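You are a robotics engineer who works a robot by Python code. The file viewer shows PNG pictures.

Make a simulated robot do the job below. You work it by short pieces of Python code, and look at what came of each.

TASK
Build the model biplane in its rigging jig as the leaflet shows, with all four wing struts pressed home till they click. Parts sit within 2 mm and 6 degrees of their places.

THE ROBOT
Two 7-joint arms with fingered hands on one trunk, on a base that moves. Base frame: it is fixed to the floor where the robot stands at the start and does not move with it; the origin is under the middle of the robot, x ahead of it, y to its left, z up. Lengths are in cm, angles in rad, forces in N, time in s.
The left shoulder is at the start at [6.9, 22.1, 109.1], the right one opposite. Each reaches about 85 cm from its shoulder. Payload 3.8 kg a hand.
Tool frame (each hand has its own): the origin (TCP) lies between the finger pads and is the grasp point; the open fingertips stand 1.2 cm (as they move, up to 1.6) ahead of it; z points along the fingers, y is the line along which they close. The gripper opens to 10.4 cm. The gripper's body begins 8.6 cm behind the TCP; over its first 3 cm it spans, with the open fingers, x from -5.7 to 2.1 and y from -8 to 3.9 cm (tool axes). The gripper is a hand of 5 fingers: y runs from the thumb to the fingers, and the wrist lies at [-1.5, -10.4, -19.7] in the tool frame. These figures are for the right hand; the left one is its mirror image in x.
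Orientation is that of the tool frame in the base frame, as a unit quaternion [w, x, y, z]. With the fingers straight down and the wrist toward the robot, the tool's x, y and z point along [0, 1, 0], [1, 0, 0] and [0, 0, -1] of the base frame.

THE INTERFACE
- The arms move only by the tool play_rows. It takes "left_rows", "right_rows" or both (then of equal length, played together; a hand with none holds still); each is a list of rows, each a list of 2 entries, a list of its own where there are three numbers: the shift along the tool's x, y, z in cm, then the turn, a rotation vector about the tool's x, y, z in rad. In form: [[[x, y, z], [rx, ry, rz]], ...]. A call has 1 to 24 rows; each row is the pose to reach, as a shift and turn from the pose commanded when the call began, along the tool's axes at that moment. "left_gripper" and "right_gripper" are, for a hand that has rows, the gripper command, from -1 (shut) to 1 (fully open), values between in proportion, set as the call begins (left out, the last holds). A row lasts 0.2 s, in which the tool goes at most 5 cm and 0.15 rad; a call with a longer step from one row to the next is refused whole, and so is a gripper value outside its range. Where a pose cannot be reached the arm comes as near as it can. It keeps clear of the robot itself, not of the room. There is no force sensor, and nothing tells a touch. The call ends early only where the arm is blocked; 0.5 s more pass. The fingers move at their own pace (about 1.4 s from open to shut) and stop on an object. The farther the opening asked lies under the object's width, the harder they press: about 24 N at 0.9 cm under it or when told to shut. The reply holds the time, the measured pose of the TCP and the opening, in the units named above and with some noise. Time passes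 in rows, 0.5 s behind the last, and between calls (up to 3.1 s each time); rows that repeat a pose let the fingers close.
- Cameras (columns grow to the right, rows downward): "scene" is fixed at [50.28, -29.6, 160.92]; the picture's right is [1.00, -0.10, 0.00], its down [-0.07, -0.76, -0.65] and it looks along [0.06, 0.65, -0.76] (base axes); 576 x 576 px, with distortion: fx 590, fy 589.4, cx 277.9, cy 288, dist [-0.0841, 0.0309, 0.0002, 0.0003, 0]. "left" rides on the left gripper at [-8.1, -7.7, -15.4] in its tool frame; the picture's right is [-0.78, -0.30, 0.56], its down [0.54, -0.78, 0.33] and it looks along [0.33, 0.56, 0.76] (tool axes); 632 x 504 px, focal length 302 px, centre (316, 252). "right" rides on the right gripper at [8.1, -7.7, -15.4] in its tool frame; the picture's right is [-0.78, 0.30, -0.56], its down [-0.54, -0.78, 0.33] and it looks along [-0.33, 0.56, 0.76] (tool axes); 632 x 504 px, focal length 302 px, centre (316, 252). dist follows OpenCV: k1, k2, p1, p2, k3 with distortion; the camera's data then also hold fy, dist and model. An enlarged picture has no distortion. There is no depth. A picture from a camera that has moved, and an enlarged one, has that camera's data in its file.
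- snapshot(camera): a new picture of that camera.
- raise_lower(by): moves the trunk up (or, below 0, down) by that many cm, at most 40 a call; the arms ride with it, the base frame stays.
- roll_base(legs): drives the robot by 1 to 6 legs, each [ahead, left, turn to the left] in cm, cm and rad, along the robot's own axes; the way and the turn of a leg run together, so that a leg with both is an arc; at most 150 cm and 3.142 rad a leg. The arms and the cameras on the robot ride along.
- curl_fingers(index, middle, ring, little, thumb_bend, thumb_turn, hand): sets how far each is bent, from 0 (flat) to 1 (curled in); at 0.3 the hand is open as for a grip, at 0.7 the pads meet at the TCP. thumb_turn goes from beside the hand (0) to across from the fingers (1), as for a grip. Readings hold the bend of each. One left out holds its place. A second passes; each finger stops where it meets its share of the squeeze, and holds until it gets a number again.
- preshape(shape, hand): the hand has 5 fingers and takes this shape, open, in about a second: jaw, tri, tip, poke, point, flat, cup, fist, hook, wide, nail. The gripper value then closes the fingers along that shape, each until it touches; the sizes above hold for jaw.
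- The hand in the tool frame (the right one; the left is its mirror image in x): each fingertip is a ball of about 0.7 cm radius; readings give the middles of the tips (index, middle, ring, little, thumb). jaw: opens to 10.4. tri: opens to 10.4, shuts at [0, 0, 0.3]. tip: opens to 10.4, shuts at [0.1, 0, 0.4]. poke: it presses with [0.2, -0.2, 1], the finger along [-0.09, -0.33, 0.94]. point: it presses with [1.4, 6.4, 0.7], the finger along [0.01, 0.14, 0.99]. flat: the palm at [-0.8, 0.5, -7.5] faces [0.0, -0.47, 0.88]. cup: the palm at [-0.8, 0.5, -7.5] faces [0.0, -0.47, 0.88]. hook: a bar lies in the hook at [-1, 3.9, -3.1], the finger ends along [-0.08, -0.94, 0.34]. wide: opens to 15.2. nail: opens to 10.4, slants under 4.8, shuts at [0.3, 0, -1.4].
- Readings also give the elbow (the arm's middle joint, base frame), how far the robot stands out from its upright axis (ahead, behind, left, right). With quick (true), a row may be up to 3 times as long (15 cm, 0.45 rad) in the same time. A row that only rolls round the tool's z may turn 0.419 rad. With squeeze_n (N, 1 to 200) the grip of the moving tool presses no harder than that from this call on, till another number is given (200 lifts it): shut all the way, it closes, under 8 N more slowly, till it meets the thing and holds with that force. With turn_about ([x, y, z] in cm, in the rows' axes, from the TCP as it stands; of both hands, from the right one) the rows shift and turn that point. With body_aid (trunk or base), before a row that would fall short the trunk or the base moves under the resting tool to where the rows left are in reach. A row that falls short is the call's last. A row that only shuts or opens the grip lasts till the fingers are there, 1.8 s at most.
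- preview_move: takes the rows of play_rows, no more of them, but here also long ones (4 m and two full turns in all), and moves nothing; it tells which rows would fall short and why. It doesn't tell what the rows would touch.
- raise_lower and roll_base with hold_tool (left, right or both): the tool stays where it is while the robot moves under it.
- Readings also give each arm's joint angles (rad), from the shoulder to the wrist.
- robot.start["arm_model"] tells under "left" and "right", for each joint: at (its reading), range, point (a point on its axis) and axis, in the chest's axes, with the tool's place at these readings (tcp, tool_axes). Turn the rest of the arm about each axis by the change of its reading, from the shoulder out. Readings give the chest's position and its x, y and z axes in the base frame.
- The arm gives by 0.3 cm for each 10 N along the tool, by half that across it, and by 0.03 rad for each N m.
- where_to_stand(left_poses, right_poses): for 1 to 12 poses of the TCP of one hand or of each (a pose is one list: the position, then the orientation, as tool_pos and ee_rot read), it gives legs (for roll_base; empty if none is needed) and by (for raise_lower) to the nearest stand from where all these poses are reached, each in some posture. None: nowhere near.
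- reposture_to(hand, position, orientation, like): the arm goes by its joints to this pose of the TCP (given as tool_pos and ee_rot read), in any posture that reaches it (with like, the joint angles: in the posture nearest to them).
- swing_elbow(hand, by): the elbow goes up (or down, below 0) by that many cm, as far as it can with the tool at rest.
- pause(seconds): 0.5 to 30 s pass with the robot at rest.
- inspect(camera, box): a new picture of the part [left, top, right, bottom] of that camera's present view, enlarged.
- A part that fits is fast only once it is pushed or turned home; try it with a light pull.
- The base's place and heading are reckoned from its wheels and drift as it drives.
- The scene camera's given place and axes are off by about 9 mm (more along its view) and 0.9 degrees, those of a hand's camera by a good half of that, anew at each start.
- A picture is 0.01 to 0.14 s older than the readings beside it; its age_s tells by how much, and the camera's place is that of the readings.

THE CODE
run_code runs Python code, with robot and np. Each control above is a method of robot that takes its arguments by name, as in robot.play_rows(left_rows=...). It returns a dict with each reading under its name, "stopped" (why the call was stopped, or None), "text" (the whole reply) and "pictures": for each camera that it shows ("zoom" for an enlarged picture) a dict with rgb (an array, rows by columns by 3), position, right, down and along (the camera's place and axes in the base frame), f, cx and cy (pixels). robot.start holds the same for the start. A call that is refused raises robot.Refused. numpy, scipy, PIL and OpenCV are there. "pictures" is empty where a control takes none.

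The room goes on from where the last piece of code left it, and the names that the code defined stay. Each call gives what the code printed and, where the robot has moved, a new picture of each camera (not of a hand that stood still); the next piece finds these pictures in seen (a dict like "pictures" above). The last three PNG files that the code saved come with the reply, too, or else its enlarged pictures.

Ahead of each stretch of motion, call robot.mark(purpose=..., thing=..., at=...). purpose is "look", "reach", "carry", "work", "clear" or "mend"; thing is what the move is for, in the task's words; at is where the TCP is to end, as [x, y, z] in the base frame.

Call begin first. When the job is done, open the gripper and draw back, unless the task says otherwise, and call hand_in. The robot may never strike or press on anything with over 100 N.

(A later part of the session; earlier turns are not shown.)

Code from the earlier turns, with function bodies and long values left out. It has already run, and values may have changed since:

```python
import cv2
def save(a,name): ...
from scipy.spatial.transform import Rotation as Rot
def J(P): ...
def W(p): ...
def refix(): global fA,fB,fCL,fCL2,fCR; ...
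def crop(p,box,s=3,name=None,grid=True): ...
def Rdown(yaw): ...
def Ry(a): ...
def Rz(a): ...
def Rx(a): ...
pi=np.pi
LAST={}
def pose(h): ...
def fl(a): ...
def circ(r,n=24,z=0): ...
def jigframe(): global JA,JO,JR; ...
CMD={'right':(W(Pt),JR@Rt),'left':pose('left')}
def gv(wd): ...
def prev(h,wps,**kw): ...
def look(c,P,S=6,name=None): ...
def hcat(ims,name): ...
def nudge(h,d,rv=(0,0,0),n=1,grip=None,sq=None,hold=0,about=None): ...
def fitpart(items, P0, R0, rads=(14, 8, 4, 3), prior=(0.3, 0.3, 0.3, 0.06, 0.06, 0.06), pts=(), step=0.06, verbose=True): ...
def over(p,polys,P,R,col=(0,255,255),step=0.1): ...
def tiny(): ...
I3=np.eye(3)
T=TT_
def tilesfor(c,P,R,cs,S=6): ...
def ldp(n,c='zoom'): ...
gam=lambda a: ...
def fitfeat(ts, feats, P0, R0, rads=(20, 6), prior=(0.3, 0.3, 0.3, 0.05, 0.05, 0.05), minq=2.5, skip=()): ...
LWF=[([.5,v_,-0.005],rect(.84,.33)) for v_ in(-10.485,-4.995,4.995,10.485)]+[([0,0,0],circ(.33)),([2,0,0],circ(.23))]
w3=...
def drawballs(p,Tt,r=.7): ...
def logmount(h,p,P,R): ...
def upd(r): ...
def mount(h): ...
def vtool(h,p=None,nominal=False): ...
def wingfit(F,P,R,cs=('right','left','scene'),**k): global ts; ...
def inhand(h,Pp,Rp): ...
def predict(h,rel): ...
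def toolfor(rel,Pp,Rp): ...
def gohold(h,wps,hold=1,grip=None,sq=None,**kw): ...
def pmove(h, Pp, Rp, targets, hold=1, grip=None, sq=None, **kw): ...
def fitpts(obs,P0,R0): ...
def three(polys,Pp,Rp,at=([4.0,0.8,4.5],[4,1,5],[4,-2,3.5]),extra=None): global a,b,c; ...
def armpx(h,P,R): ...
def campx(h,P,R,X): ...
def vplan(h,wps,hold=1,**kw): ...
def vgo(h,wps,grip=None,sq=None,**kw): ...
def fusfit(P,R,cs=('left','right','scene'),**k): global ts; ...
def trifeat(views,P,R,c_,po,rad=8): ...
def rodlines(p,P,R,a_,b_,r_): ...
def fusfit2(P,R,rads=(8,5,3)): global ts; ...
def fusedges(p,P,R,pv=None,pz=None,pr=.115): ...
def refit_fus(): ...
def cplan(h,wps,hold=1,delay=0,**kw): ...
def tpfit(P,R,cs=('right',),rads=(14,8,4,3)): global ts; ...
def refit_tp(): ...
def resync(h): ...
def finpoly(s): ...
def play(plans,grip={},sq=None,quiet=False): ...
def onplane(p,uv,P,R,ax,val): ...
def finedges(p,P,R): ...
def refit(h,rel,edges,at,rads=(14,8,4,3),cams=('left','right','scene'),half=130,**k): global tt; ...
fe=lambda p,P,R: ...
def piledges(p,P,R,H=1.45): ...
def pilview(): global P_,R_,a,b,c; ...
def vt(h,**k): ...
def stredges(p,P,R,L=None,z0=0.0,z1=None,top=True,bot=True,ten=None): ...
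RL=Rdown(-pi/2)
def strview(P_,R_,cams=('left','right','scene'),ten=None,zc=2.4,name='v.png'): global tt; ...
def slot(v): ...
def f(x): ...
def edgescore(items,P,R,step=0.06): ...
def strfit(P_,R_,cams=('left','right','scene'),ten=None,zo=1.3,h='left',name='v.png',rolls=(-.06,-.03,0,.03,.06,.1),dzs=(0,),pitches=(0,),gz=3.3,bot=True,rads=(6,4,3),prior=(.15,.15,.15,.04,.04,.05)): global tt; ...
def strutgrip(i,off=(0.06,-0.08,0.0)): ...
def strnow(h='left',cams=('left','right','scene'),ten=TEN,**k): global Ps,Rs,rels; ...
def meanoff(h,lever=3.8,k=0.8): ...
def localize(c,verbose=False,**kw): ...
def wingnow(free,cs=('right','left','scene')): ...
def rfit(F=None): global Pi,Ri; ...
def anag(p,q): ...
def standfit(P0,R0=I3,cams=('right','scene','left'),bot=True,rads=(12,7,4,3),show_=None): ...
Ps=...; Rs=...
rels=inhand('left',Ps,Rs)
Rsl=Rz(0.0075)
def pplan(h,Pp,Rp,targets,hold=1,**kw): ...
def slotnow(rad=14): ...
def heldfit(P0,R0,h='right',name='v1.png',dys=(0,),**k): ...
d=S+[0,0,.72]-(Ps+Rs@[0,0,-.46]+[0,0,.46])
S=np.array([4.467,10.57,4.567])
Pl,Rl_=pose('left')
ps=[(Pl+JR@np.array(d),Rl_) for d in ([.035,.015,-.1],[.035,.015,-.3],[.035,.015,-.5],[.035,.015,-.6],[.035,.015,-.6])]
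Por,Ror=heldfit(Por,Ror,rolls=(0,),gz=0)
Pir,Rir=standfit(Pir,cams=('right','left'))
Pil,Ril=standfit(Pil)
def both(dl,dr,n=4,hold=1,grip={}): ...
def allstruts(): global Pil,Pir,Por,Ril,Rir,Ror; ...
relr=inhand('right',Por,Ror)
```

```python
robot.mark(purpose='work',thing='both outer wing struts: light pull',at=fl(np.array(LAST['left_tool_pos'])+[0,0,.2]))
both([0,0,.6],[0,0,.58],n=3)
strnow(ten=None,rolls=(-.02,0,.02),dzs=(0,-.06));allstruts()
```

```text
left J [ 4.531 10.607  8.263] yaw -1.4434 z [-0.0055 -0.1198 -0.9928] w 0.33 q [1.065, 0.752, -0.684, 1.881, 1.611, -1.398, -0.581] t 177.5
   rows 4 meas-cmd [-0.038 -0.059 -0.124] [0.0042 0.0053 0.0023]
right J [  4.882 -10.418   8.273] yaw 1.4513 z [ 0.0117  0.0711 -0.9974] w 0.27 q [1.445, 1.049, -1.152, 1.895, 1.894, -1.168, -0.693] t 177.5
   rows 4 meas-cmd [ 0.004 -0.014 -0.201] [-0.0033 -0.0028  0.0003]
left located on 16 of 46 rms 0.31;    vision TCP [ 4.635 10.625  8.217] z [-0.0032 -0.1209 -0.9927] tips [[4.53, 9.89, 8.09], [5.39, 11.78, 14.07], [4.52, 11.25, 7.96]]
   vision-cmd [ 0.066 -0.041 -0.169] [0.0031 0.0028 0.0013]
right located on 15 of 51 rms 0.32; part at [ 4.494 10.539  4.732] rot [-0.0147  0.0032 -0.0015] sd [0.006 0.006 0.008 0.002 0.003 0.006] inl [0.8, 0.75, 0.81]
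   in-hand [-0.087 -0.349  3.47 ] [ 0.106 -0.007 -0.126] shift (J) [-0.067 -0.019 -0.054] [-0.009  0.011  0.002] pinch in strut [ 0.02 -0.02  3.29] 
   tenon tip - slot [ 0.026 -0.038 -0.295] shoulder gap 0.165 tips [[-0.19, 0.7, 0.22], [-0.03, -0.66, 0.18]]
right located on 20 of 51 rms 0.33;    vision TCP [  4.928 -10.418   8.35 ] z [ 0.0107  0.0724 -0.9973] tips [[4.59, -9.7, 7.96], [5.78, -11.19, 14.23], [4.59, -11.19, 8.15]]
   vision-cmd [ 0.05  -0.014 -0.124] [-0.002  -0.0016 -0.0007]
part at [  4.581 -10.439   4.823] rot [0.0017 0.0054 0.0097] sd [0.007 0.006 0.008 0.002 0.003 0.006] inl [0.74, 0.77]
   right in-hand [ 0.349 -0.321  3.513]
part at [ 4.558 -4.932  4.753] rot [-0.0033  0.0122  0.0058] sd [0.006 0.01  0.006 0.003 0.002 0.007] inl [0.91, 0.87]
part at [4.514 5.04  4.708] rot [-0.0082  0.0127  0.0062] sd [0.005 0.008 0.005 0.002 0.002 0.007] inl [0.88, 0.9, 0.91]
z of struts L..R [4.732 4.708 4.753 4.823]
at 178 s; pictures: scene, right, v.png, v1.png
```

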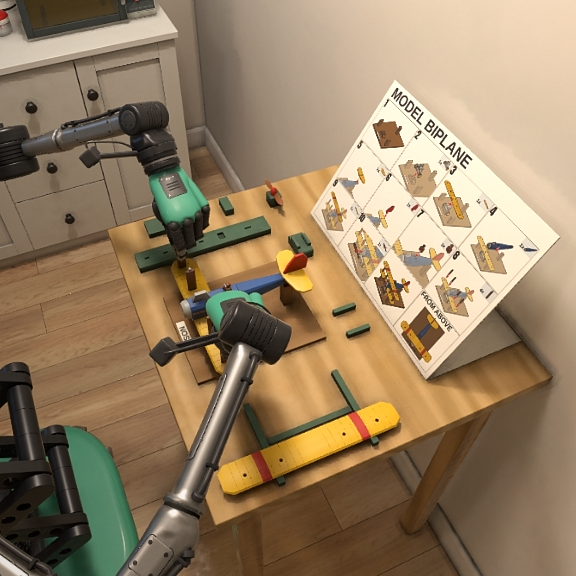

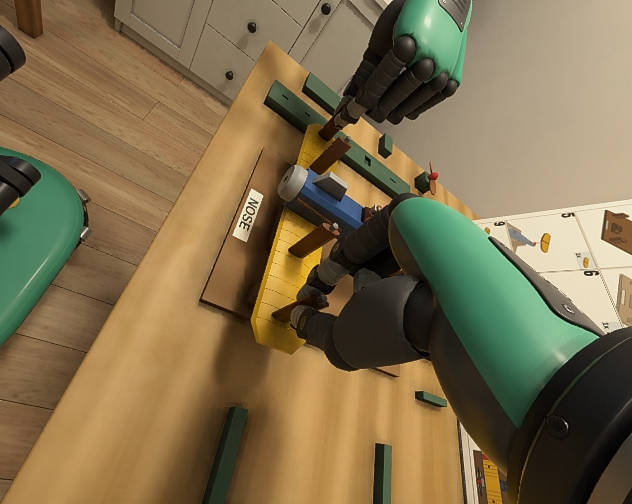

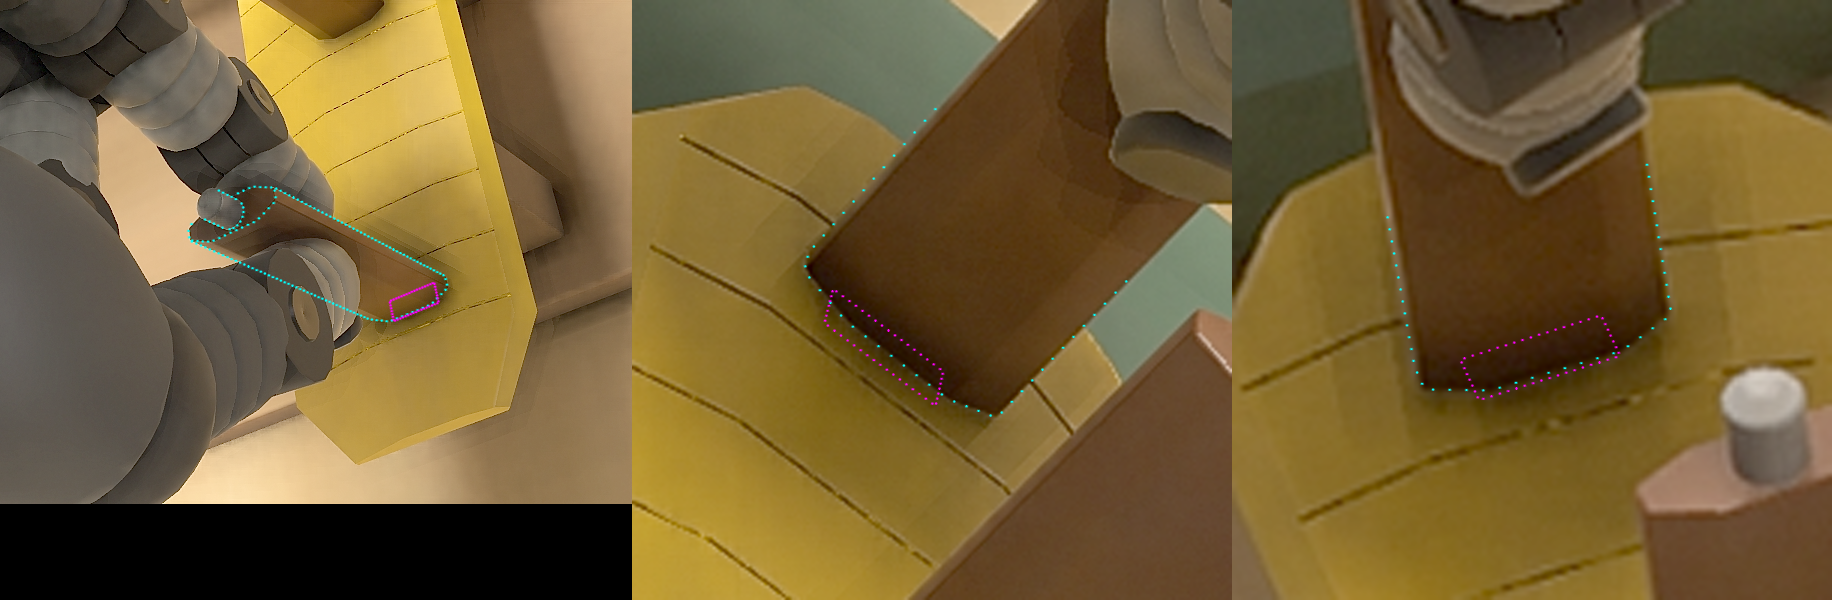

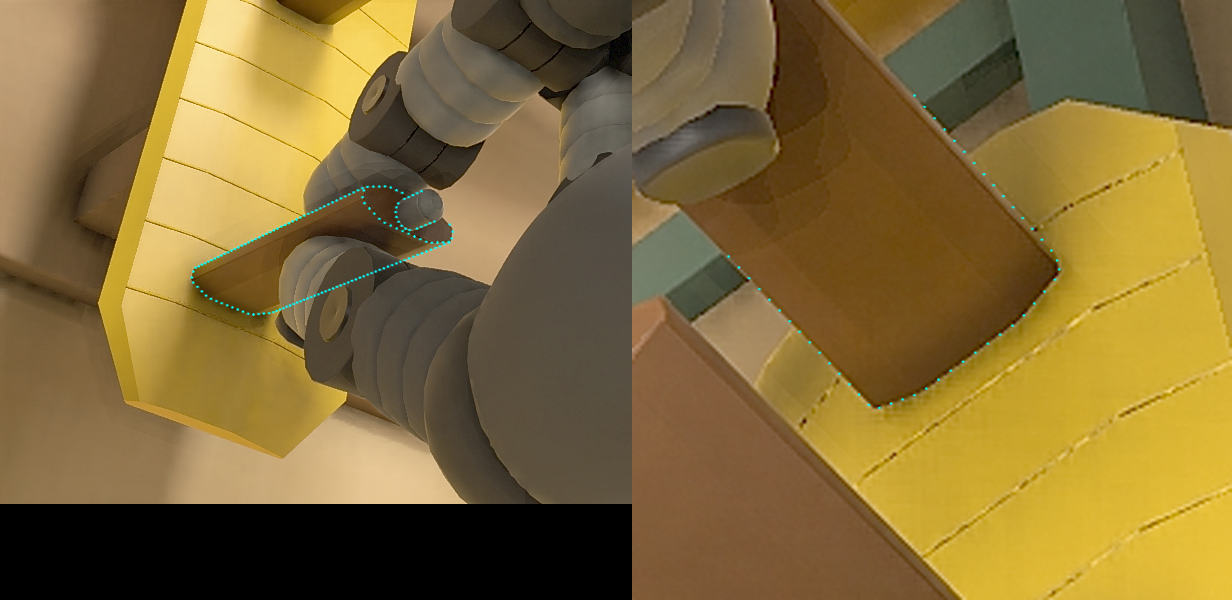

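```python
pl={}
for h,d in (('left',[.13,-.045,-.27]),('right',[.045,-.04,-.32])):
    P,R=pose(h);d=np.array(d);ps=[(P+JR@(d*np.array(f)),R) for f in ([.7,.7,.2],[1,1,.6],[1,1,1],[1,1,1])];pl[h]=((P,R),ps)
play(pl)
strnow(ten=None,rolls=(-.02,0,.02),dzs=(0,.06));allstruts()
Pf2,Rf2=fusfit2(np.array([4.1,0,4.55]),I3)
```

```text
left J [ 4.619 10.62   8.143] yaw -1.4434 z [-0.0055 -0.1198 -0.9928] w 0.32 q [1.063, 0.749, -0.686, 1.876, 1.607, -1.395, -0.583] t 178.6
   rows 4 meas-cmd [-0.081  0.     0.026] [0.0042 0.0053 0.0023]
right J [  4.879 -10.427   8.143] yaw 1.4513 z [ 0.0117  0.0711 -0.9974] w 0.27 q [1.44, 1.049, -1.154, 1.895, 1.89, -1.164, -0.696] t 178.6
   rows 4 meas-cmd [-0.044  0.016 -0.011] [-0.0033 -0.0028  0.0003]
left located on 16 of 46 rms 0.29;    vision TCP [ 4.713 10.537  8.103] z [-0.0022 -0.1212 -0.9926] tips [[4.61, 9.8, 7.97], [5.46, 11.69, 13.95], [4.6, 11.16, 7.85]]
   vision-cmd [ 0.013 -0.083 -0.015] [0.0028 0.0019 0.0011]
right located on 16 of 51 rms 0.52; part at [ 4.61  10.475  4.606] rot [-0.0069 -0.0078 -0.0079] sd [0.006 0.006 0.007 0.002 0.002 0.006] inl [0.78, 0.75, 0.78]
   in-hand [-0.049 -0.371  3.479] [ 0.114 -0.017 -0.133] shift (J) [ 0.034  0.025 -0.012] [ 0.008 -0.01  -0.006] pinch in strut [ 0.02 -0.02  3.3 ] 
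   tenon tip - slot [ 0.147 -0.098 -0.421] shoulder gap 0.039 tips [[-0.19, 0.7, 0.22], [-0.03, -0.66, 0.18]]
right located on 20 of 51 rms 0.48;    vision TCP [  4.918 -10.396   8.106] z [ 0.0114  0.0723 -0.9973] tips [[4.58, -9.68, 7.71], [5.77, -11.17, 13.99], [4.52, -11.16, 7.86]]
   vision-cmd [-0.004  0.047 -0.048] [-0.0021 -0.0024 -0.0005]
part at [  4.527 -10.481   4.59 ] rot [-0.0163  0.0047 -0.0196] sd [0.007 0.006 0.008 0.002 0.003 0.007] inl [0.73, 0.76]
   right in-hand [ 0.387 -0.388  3.495]
part at [ 4.574 -4.983  4.552] rot [ 0.0051 -0.0034 -0.0005] sd [0.006 0.009 0.006 0.002 0.002 0.007] inl [0.96, 0.8]
part at [4.594 4.982 4.556] rot [-0.0005 -0.0007 -0.0009] sd [0.005 0.008 0.005 0.002 0.002 0.007] inl [0.88, 0.98, 0.9]
z of struts L..R [4.606 4.556 4.552 4.59 ]
part at [ 4.042 -0.014  4.544] rot [-0.0037 -0.001  -0.0076] sd [0.004 0.012 0.002 0.003 0.001 0.001] inl [0.68, 0.61, 0.54, 0.0, 0.71, 0.0, 0.48, 0.48]
at 179 s; pictures: scene, v.png, v1.png
```

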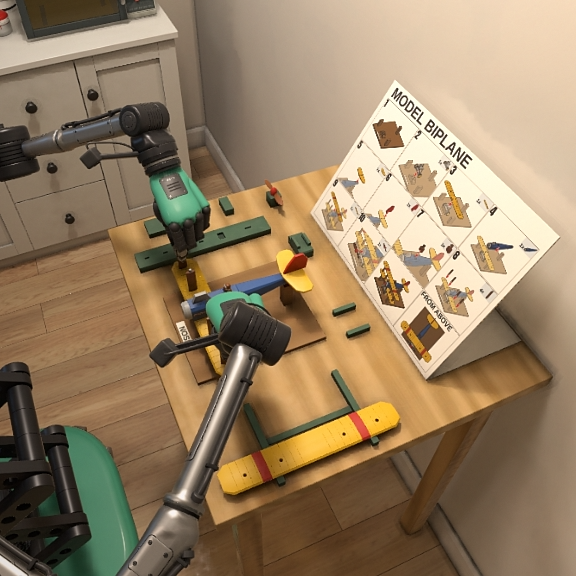

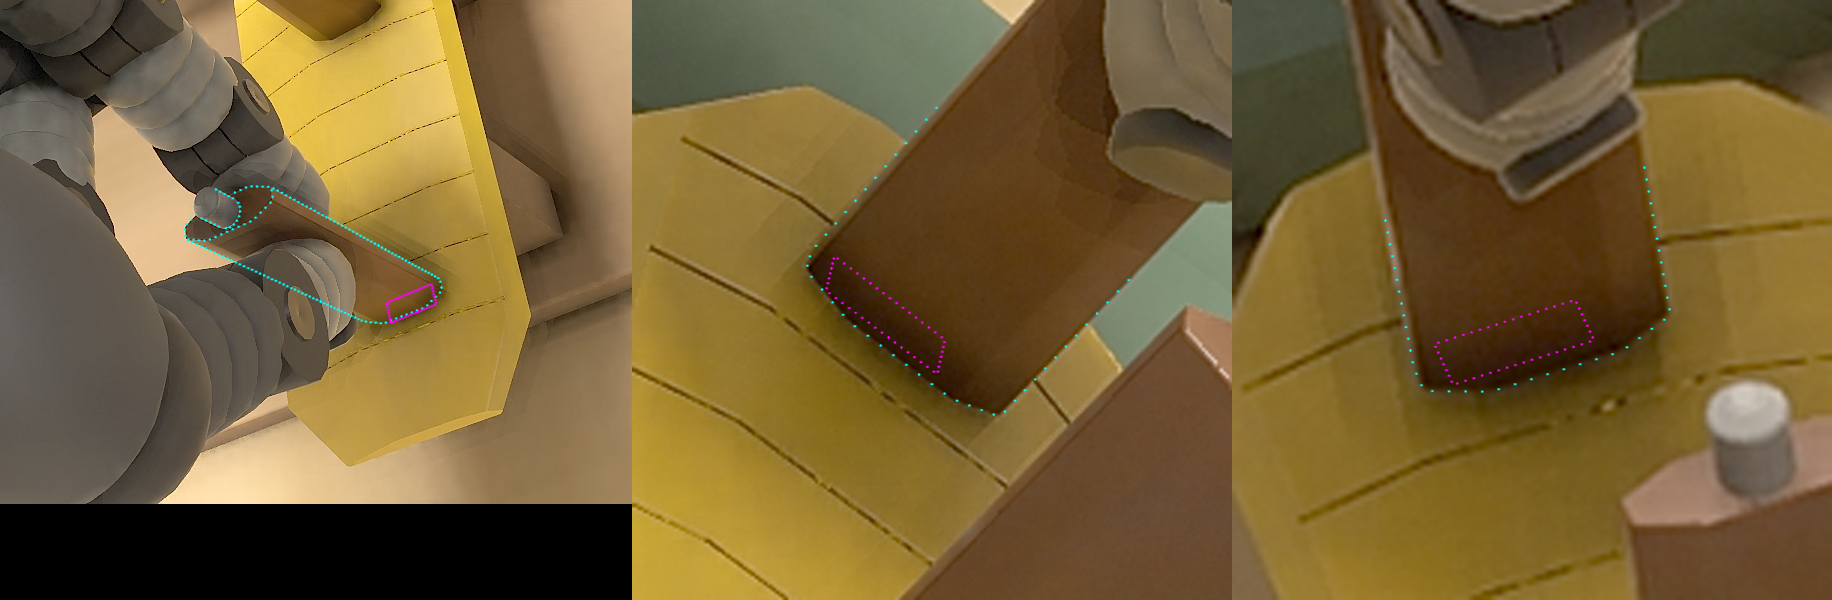

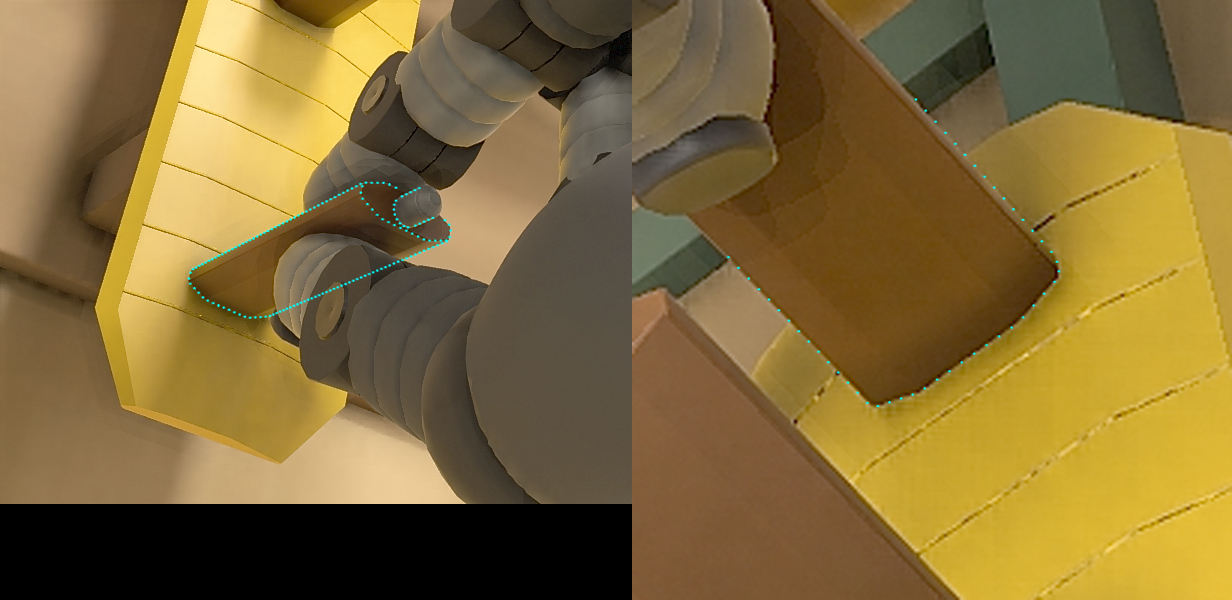

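```python
RR=Rdown(pi/2)
wl=[([4.75,10.9,12.6],JR.T@CMD['left'][1]),([7.5,20.5,12.0],Rx(-.05)@RL)]
wr=[([4.95,-10.7,12.6],JR.T@CMD['right'][1]),([9.5,-21,10.5],RR),([11.5,-26.05,3.6],RR)]
prev('left',wl,blend=1.2);prev('right',wr,blend=1.5)
robot.mark(purpose='clear',thing='both outer wing struts',at=fl(W(wl[-1][0])))
upd(robot.play_rows(left_rows=[[[0,0,0],[0,0,0]]],right_rows=[[[0,0,0],[0,0,0]]],left_gripper=gv(2.6),right_gripper=gv(2.6)))
print(LAST['left_grip_width'],LAST['right_grip_width'])
robot.mark(purpose='reach',thing='upper wing',at=fl(W([11.49,-26.05,0.77])))
play({'left':cplan('left',wl,blend=1.2,v=2.8),'right':cplan('right',wr,blend=1.5,v=3.2)})
upd(robot.preshape(shape='tri',hand='right'))
vt('left');vt('right')
ST=[standfit(np.array([4.585,v,4.555]),cams=('left','scene','right')) for v in (10.485,4.99,-4.99,-10.485)]
tiny()
```

```text
6 every row is in reach
left fingertips at the last pose, as now bent (base frame): [[41.7, 48.1, 94.3], [42.3, 49.7, 100.5], [43.8, 50.3, 101.1], [44.9, 50.9, 101.6], [41.5, 49.5, 94.4]]
8 every row is in reach
right fingertips at the last pose, as now bent (base frame): [[59.4, 6.3, 85.7], [60.9, 6.0, 92.0], [62.5, 6.3, 92.7], [63.7, 6.5, 93.1], [60.0, 5.0, 85.9]]
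2.72 2.76
left J [ 7.62  20.339 11.783] yaw -1.5674 z [-0.0042 -0.052  -0.9986] w 2.72 q [1.192, 0.817, -0.627, 1.649, 1.763, -1.642, -0.862] t 183.3
   rows 10 meas-cmd [ 0.12  -0.161 -0.217] [-0.002   0.0044  0.0032]
right J [ 11.601 -25.917   3.423] yaw 1.5761 z [-0.0014  0.0043 -1.    ] w 2.76 q [1.426, 1.028, -1.157, 1.36, 1.997, -1.45, -1.293] t 183.3
   rows 10 meas-cmd [ 0.101  0.133 -0.177] [0.0043 0.0013 0.0053]
left located on 16 of 55 rms 0.59;    vision TCP [ 7.558 20.393 11.88 ] z [-0.0039 -0.0527 -0.9986] tips [[7.6, 18.41, 11.56], [8.32, 21.03, 16.63], [7.56, 22.49, 11.44]]
   vision-cmd [ 0.058 -0.107 -0.12 ] [-0.0027  0.0041  0.004 ]
right located on 14 of 51 rms 0.4;    vision TCP [ 11.564 -25.999   3.528] z [ 0.0011  0.0063 -1.    ] tips [[10.71, -20.29, 3.24], [12.41, -20.43, 3.11], [11.55, -31.93, 3.31]]
   vision-cmd [ 0.064  0.051 -0.072] [ 0.0063 -0.0011  0.0048]
part at [ 4.627 10.507  4.564] rot [ 0.0054 -0.001  -0.0146] sd [0.007 0.016 0.008 0.004 0.002 0.014] inl [0.82, 0.96]
part at [4.606 5.014 4.557] rot [ 0.0062 -0.001   0.0062] sd [0.006 0.015 0.008 0.004 0.002 0.017] inl [0.86, 0.98]
part at [ 4.565 -4.974  4.55 ] rot [ 0.0055 -0.0015  0.0132] sd [0.006 0.013 0.005 0.003 0.002 0.015] inl [0.75, 1.0, 0.64]
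part at [  4.565 -10.481   4.539] rot [ 0.     -0.0004 -0.0043] sd [0.005 0.013 0.006 0.003 0.002 0.015] inl [0.7, 0.98, 0.8]
at 184 s; pictures: scene, right, left, t.png
```

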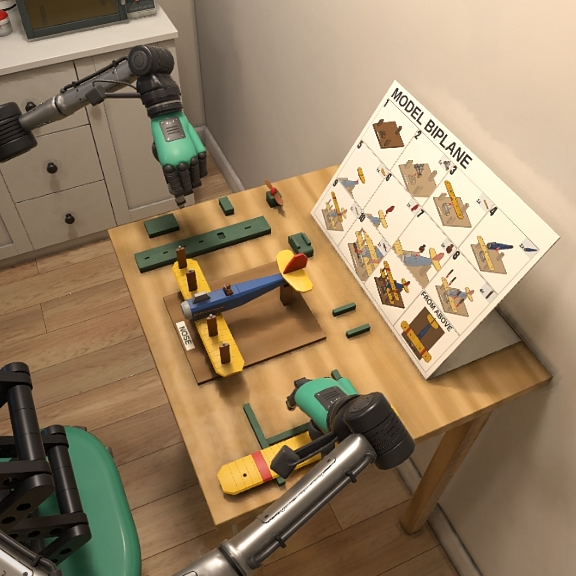

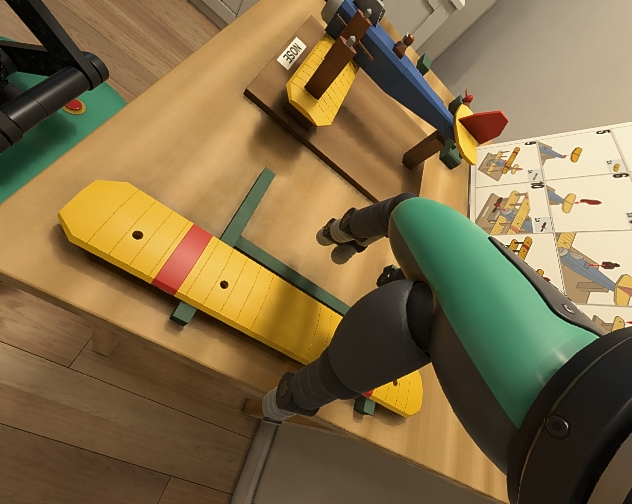

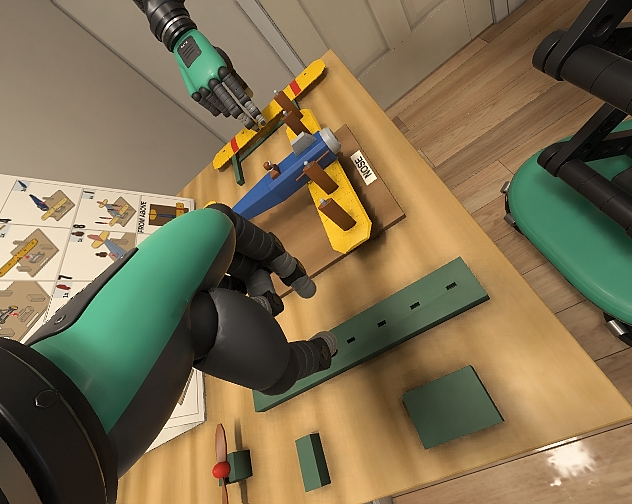

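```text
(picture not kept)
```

```python
PU=np.array([11.49,-26.62,0.99]);RU=Rz(pi/2)
UWF=[([0,y,0],[circ(.27)]) for y in (-10.48,-4.99,4.99,10.48)]
ts=tilesfor('right',PU,RU,[[0,10.5,0],[0,5,0],[0,-10.5,0]])+tilesfor('left',PU,RU,[[0,8,0],[0,-8,0]])+tilesfor('scene',PU,RU,[[0,9,0]])+[fB]
PU,RU=fitfeat(ts,UWF,PU,RU,prior=(.2,.2,.2,.02,.005,.02))
w1=look('right',PU+RU@[0.4,7.7,-.2],S=4);w2=look('scene',PU+RU@[0.4,9,-.2],S=6);w3=look('left',PU+RU@[0.4,9,-.2],S=6);w4=look('right',PU+RU@[0.4,12,-.2],S=4)
G2=lambda t,s=1.5:crop({**t,'rgb':gam(t['rgb'])},[0,0,t['rgb'].shape[1],t['rgb'].shape[0]],s)
w1,w2,w3,w4=[G2(t) for t in (w1,w2,w3,w4)]
hcat([w1,w2],'v1.png');hcat([w4,w3],'v2.png')
```

```text
Traceback (most recent call last):
  File "code168", line 4, in <module>
    PU,RU=fitfeat(ts,UWF,PU,RU,prior=(.2,.2,.2,.02,.005,.02))
          ~~~~~~~^^^^^^^^^^^^^^^^^^^^^^^^^^^^^^^^^^^^^^^^^^^^
  File "code42", line 14, in fitfeat
    m,q=measure(t,Pf,po,rad,R)
        ~~~~~~~^^^^^^^^^^^^^^^
  File "code14", line 22, in measure
    gx,gy=grads(p);pts,nr=samples(p,P,polys,R);n=2*rad+1
                          ~~~~~~~^^^^^^^^^^^^^
  File "code14", line 15, in samples
    return np.concatenate(pts),np.concatenate(nr)
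           ~~~~~~~~~~~~~~^^^^^
ValueError: need at least one array to concatenate
at 184 s; pictures: 4396_zoom.png, 4397_zoom.png, 4399_zoom.png
```

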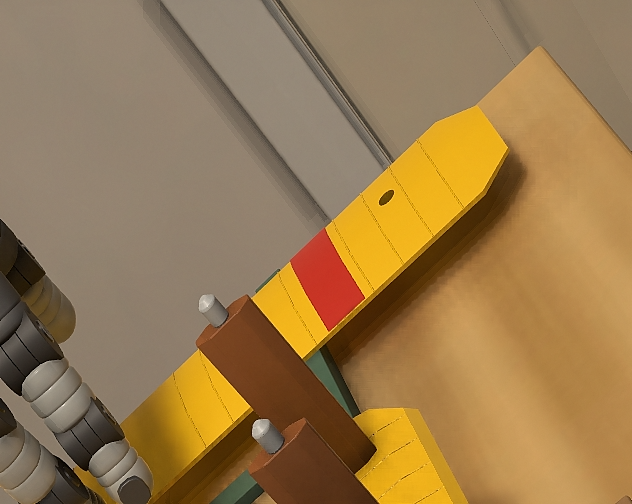

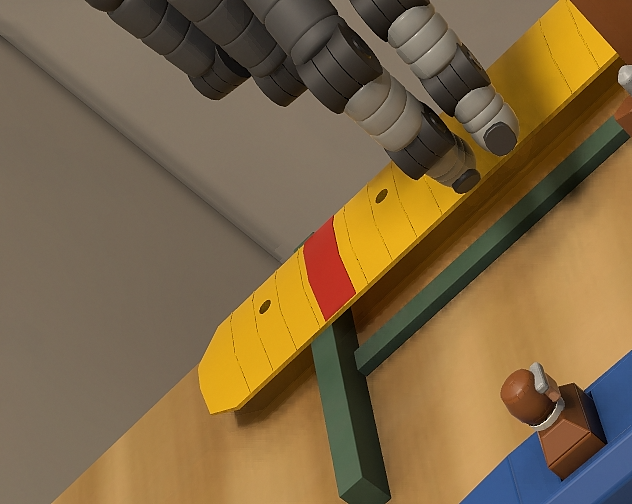

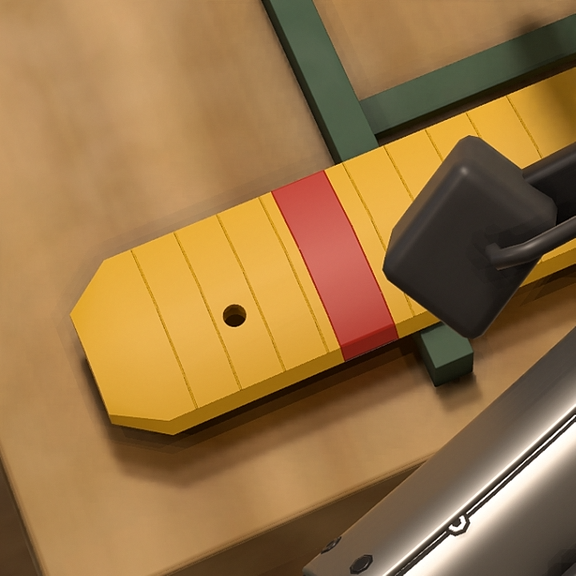

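```python
print(np.array(circ(.27)).shape,[np.array(x).shape for x in LWF[4][1]])
UWF=[([0,y,0],circ(.27)) for y in (-10.48,-4.99,4.99,10.48)]
PU,RU=fitfeat(ts,UWF,PU,RU,prior=(.2,.2,.2,.02,.005,.02))
w1=look('right',PU+RU@[0.4,7.7,-.2],S=4);w2=look('scene',PU+RU@[0.4,9,-.2],S=6);w3=look('left',PU+RU@[0.4,9,-.2],S=6);w4=look('right',PU+RU@[0.4,12,-.2],S=4)
def G2(t,s=1.5):
    q=dict(t);q.pop('g',None);q=crop({k:v for k,v in t.items() if k in('position','right','down','along','f','cx','cy')}|{'rgb':gam(t['rgb'])},[0,0,t['rgb'].shape[1],t['rgb'].shape[0]],s);return q
w1,w2,w3,w4=[G2(t) for t in (w1,w2,w3,w4)]
hcat([w1,w2],'v1.png');hcat([w4,w3],'v2.png')
```

```text
(1, 25, 3) [(25, 3)]
part at [ 11.498 -26.646   0.991] yaw,pitch,roll [ 1.5699  0.     -0.0014] sd [0.006 0.008 0.014 0.02  0.001 0.001]
    0.3:0.4 1.2:0.2 2.0:0.5 3.3:0.1 4.0:1.8 4.1:1.5 5.3:0.3 6.0:0.7 6.1:0.6 6.2:0.1 6.3:0.4
at 184 s; pictures: v1.png, v2.png
```

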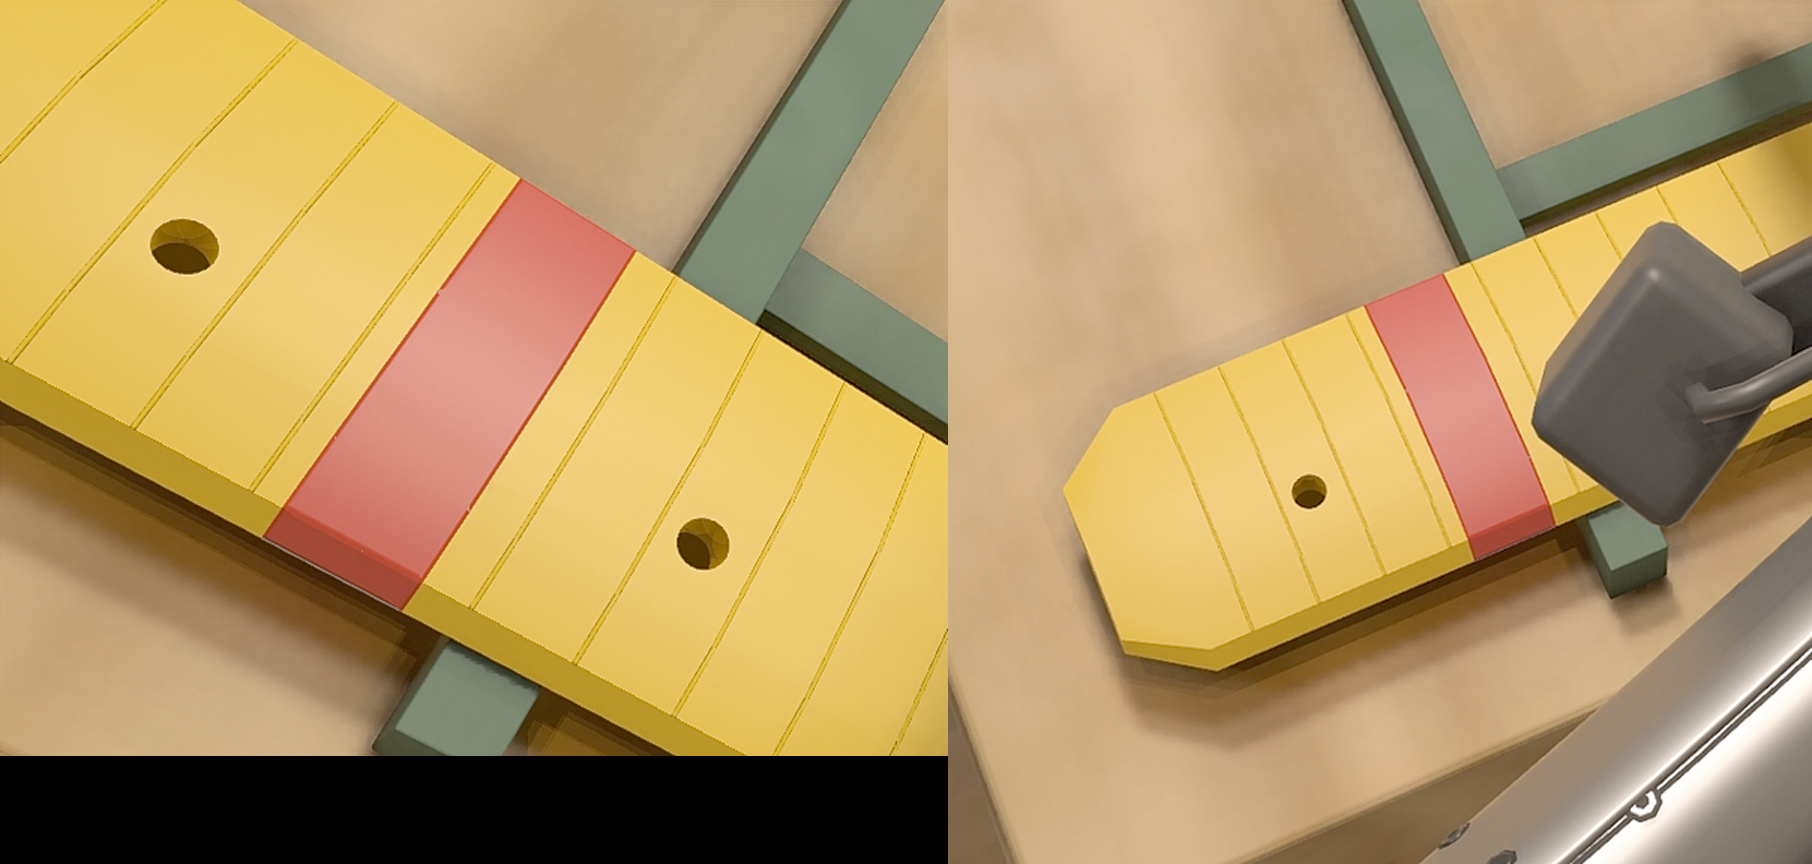

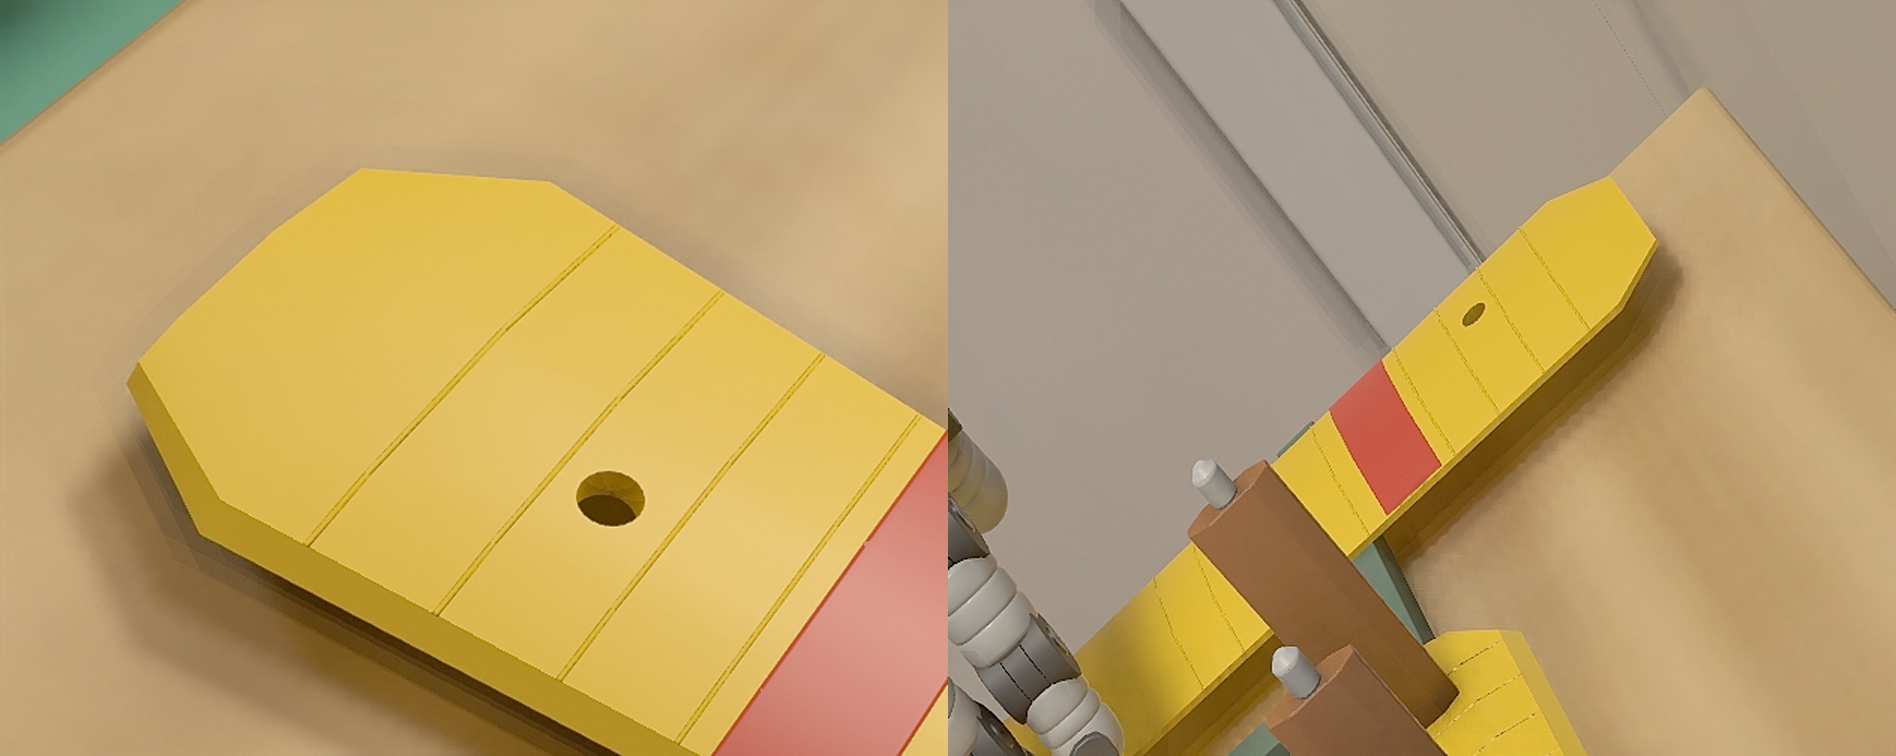

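```python
RU=Rz(pi/2-0.0008);PU=np.array([11.497,-26.643,0.99])
L_=lambda X:((X-PU)@RU).round(3)
for nm,ob in [('so TE',(w1,(521,179),w2,(417,305),w3,(493,466))),('so LE',(w1,(264,538),w2,(526,560))),('so cr',(w1,(284,508),w2,(518,538),w3,(434,362))),('si TE',(w1,(636,252),w2,(496,274),w3,(441,515))),('si LE',(w1,(403,611),w2,(606,526))),('si cr',(w1,(422,578),w2,(599,505),w3,(381,410))),
  ('TE c',(w4,(552,182),w2,(165,408),w3,(673,298))),('tip TE',(w4,(361,168),w2,(115,491),w3,(708,239))),('tip LE',(w4,(127,384),w2,(178,654))),('LE c',(w4,(200,532),w2,(271,672))),('LE c top',(w4,(219,497),w2,(265,649),w3,(600,202)))]:
    print(L_(T(nm,*ob)))
for uv in((440,292),(336,437)): print(onplane(w1,uv,PU,RU,1,8.37))
```

```text
so TE [  3.04 -23.95   0.54] e 0.01; [ 2.684  8.459 -0.455]
so LE [  3.03 -28.5    0.44] e 0.0; [-1.862  8.461 -0.553]
so cr [  3.03 -28.26   0.77] e 0.02; [-1.622  8.47  -0.217]
si TE [  4.4  -23.96   0.52] e 0.03; [ 2.674  7.095 -0.467]
si LE [  4.43 -28.45   0.29] e 0.01; [-1.814  7.068 -0.7  ]
si cr [  4.4  -28.26   0.81] e 0.03; [-1.627  7.099 -0.184]
TE c [ -1.31 -23.94   0.54] e 0.07; [ 2.688 12.808 -0.454]
tip TE [ -2.48 -24.86   0.46] e 0.02; [ 1.77 13.98 -0.53]
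tip LE [ -2.48 -27.71   0.48] e 0.01; [-1.076 13.973 -0.514]
LE c [ -1.27 -28.56   0.57] e 0.03; [-1.929 12.77  -0.422]
LE c top [ -1.28 -28.28   0.79] e 0.04; [-1.652 12.774 -0.199]
[-0.7505  8.37    3.7135]
[-2.1284  8.37    3.5924]
at 184 s; pictures: none, as the robot has not moved
```

```python
t_=look('right',[4.9,-13.0,4.3],S=6);q=crop({**t_,'rgb':gam(t_['rgb'])},[120,120,520,400],4);hcat([q],'v1.png')
print(LAST['right_fingertips'])
```

```text
[[0.83, 5.71, 0.32], [-0.87, 5.56, 0.45], [-2.46, -0.84, -5.54], [-3.65, -0.76, -6.17], [0.04, -5.93, 0.18]]
at 184 s; pictures: v1.png
```

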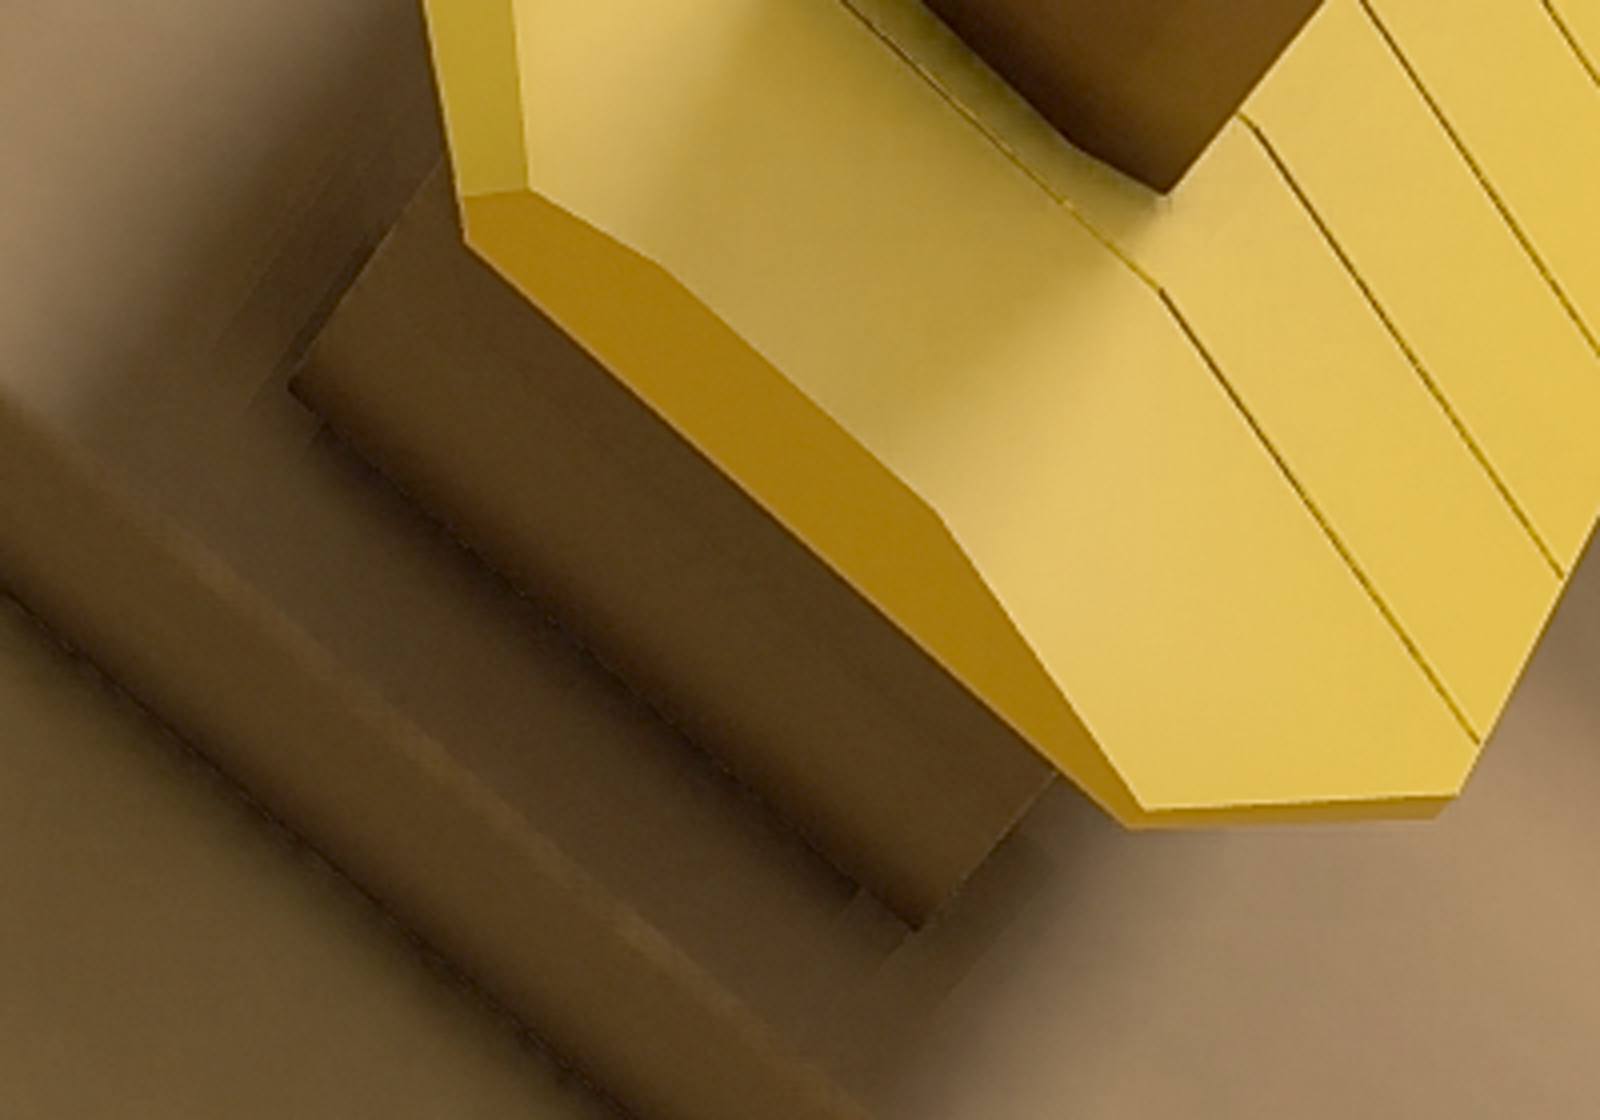

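```python
for uv in((440,292),(336,437),(469,511)): print(onplane(w1,uv,PU,RU,2,0))
k1=onplane(w1,(440,292),PU,RU,2,0)[0];k0=onplane(w1,(336,437),PU,RU,2,0)[0]
PROF=np.array([[-1.9,-.44],[-1.635,-.2],[k0,0],[k1,0],[2.685,-.47]])
def uwedges(p,P,R):
    C=(J(p['position'])-P)@R;out=[]
    def visible(x,z,n): return (C[0]-x)*n[0]+(C[2]-z)*n[1]>0.15*np.hypot(C[0]-x,C[2]-z)*np.hypot(*n)
    le=visible(-1.9,-.44,(-.24,.265))
    for s_ in(1,-1):
        for y in(7.095,8.465): out.append(np.array([[x,s_*y,z] for x,z in PROF[(0 if le else 1):]]))
        out.append(np.array([[2.685,s_*2.6,-.47],[2.685,s_*12.8,-.47],[1.77,s_*13.975,-.52]]))
        if le: out.append(np.array([[-1.9,s_*1.5,-.44],[-1.9,s_*12.78,-.44],[-1.08,s_*13.975,-.48]]))
        out.append(np.array([[-1.635,s_*1.5,-.2],[-1.635,s_*12.78,-.2]]))
        for y in(4.99,10.48): out.append(circ(.27)[0]+[0,s_*y,0])
    return out
def uwtiles(P,R,cams=('right','left','scene')):
    ts=[]
    for c_ in cams:
        ts+=tilesfor(c_,P,R,[[.4,y,-.2] for y in {'right':(11.3,6.5,-10.5),'left':(10,4,-7),'scene':(8,-8)}[c_]],S={'right':4.5,'left':5,'scene':6}[c_])
    return ts
def uwfit(P,R,cams=('right','left','scene'),pitches=(0,),name='v.png',prior=(.3,.3,.3,.03,.08,.03)):
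    global ts
    ts=uwtiles(P,R,cams)
    P,R=fitfeat(ts,UWF,P,R,prior=(.3,.3,.3,.03,.03,.03));best=[]
    for pt in pitches:
        R0=R@Ry(pt);it=[(t,uwedges(t,P,R0)) for t in ts]
        P1,R1=fitpart(it,P,R0,rads=(7,4,3),prior=prior,step=0.1,verbose=False);best.append((np.sum(edgescore(it,P1,R1,0.1)),P1,R1))
    _,P,R=max(best,key=lambda b:b[0])
    P,R=fitpart([(t,uwedges(t,P,R)) for t in ts],P,R,rads=(3,2),prior=prior,step=0.1)
    ims=[cv2.resize(over({**t,'rgb':gam(t['rgb'])},uwedges(t,P,R),P,R,step=0.15)['rgb'][:504,:576],None,fx=.85,fy=.85,interpolation=cv2.INTER_AREA) for t in ts]
    while len(ims)%4: ims.append(ims[0]*0)
    save(np.vstack([np.hstack(ims[i:i+4]) for i in range(0,len(ims),4)]),name)
    print('   yaw,pitch,roll',Rot.from_matrix(R).as_euler('ZYX').round(4));return P,R
PU1,RU1=uwfit(PU,RU)
```

```text
[0.8995 8.4566 0.    ]
[-0.8884  8.453   0.    ]
[-0.8916  7.0927  0.    ]
part at [ 11.499 -26.642   0.983] yaw,pitch,roll [ 1.5703  0.     -0.0005] sd [0.008 0.01  0.014 0.03  0.001 0.001]
    0.3:0.5 1.2:0.1 2.0:0.6 3.3:0.1 4.1:0.7 4.3:0.1 5.0:0.8 5.1:0.7 6.3:0.3
part at [ 11.508 -26.648   0.992] rot [-0.0052  0.0053  1.5706] sd [0.002 0.002 0.003 0.001 0.    0.   ] inl [0.69, 0.72, 0.31, 0.82, 0.88, 0.83, 0.6, 0.15]
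   yaw,pitch,roll [1.5706 0.0067 0.0001]
at 184 s; pictures: v.png
```

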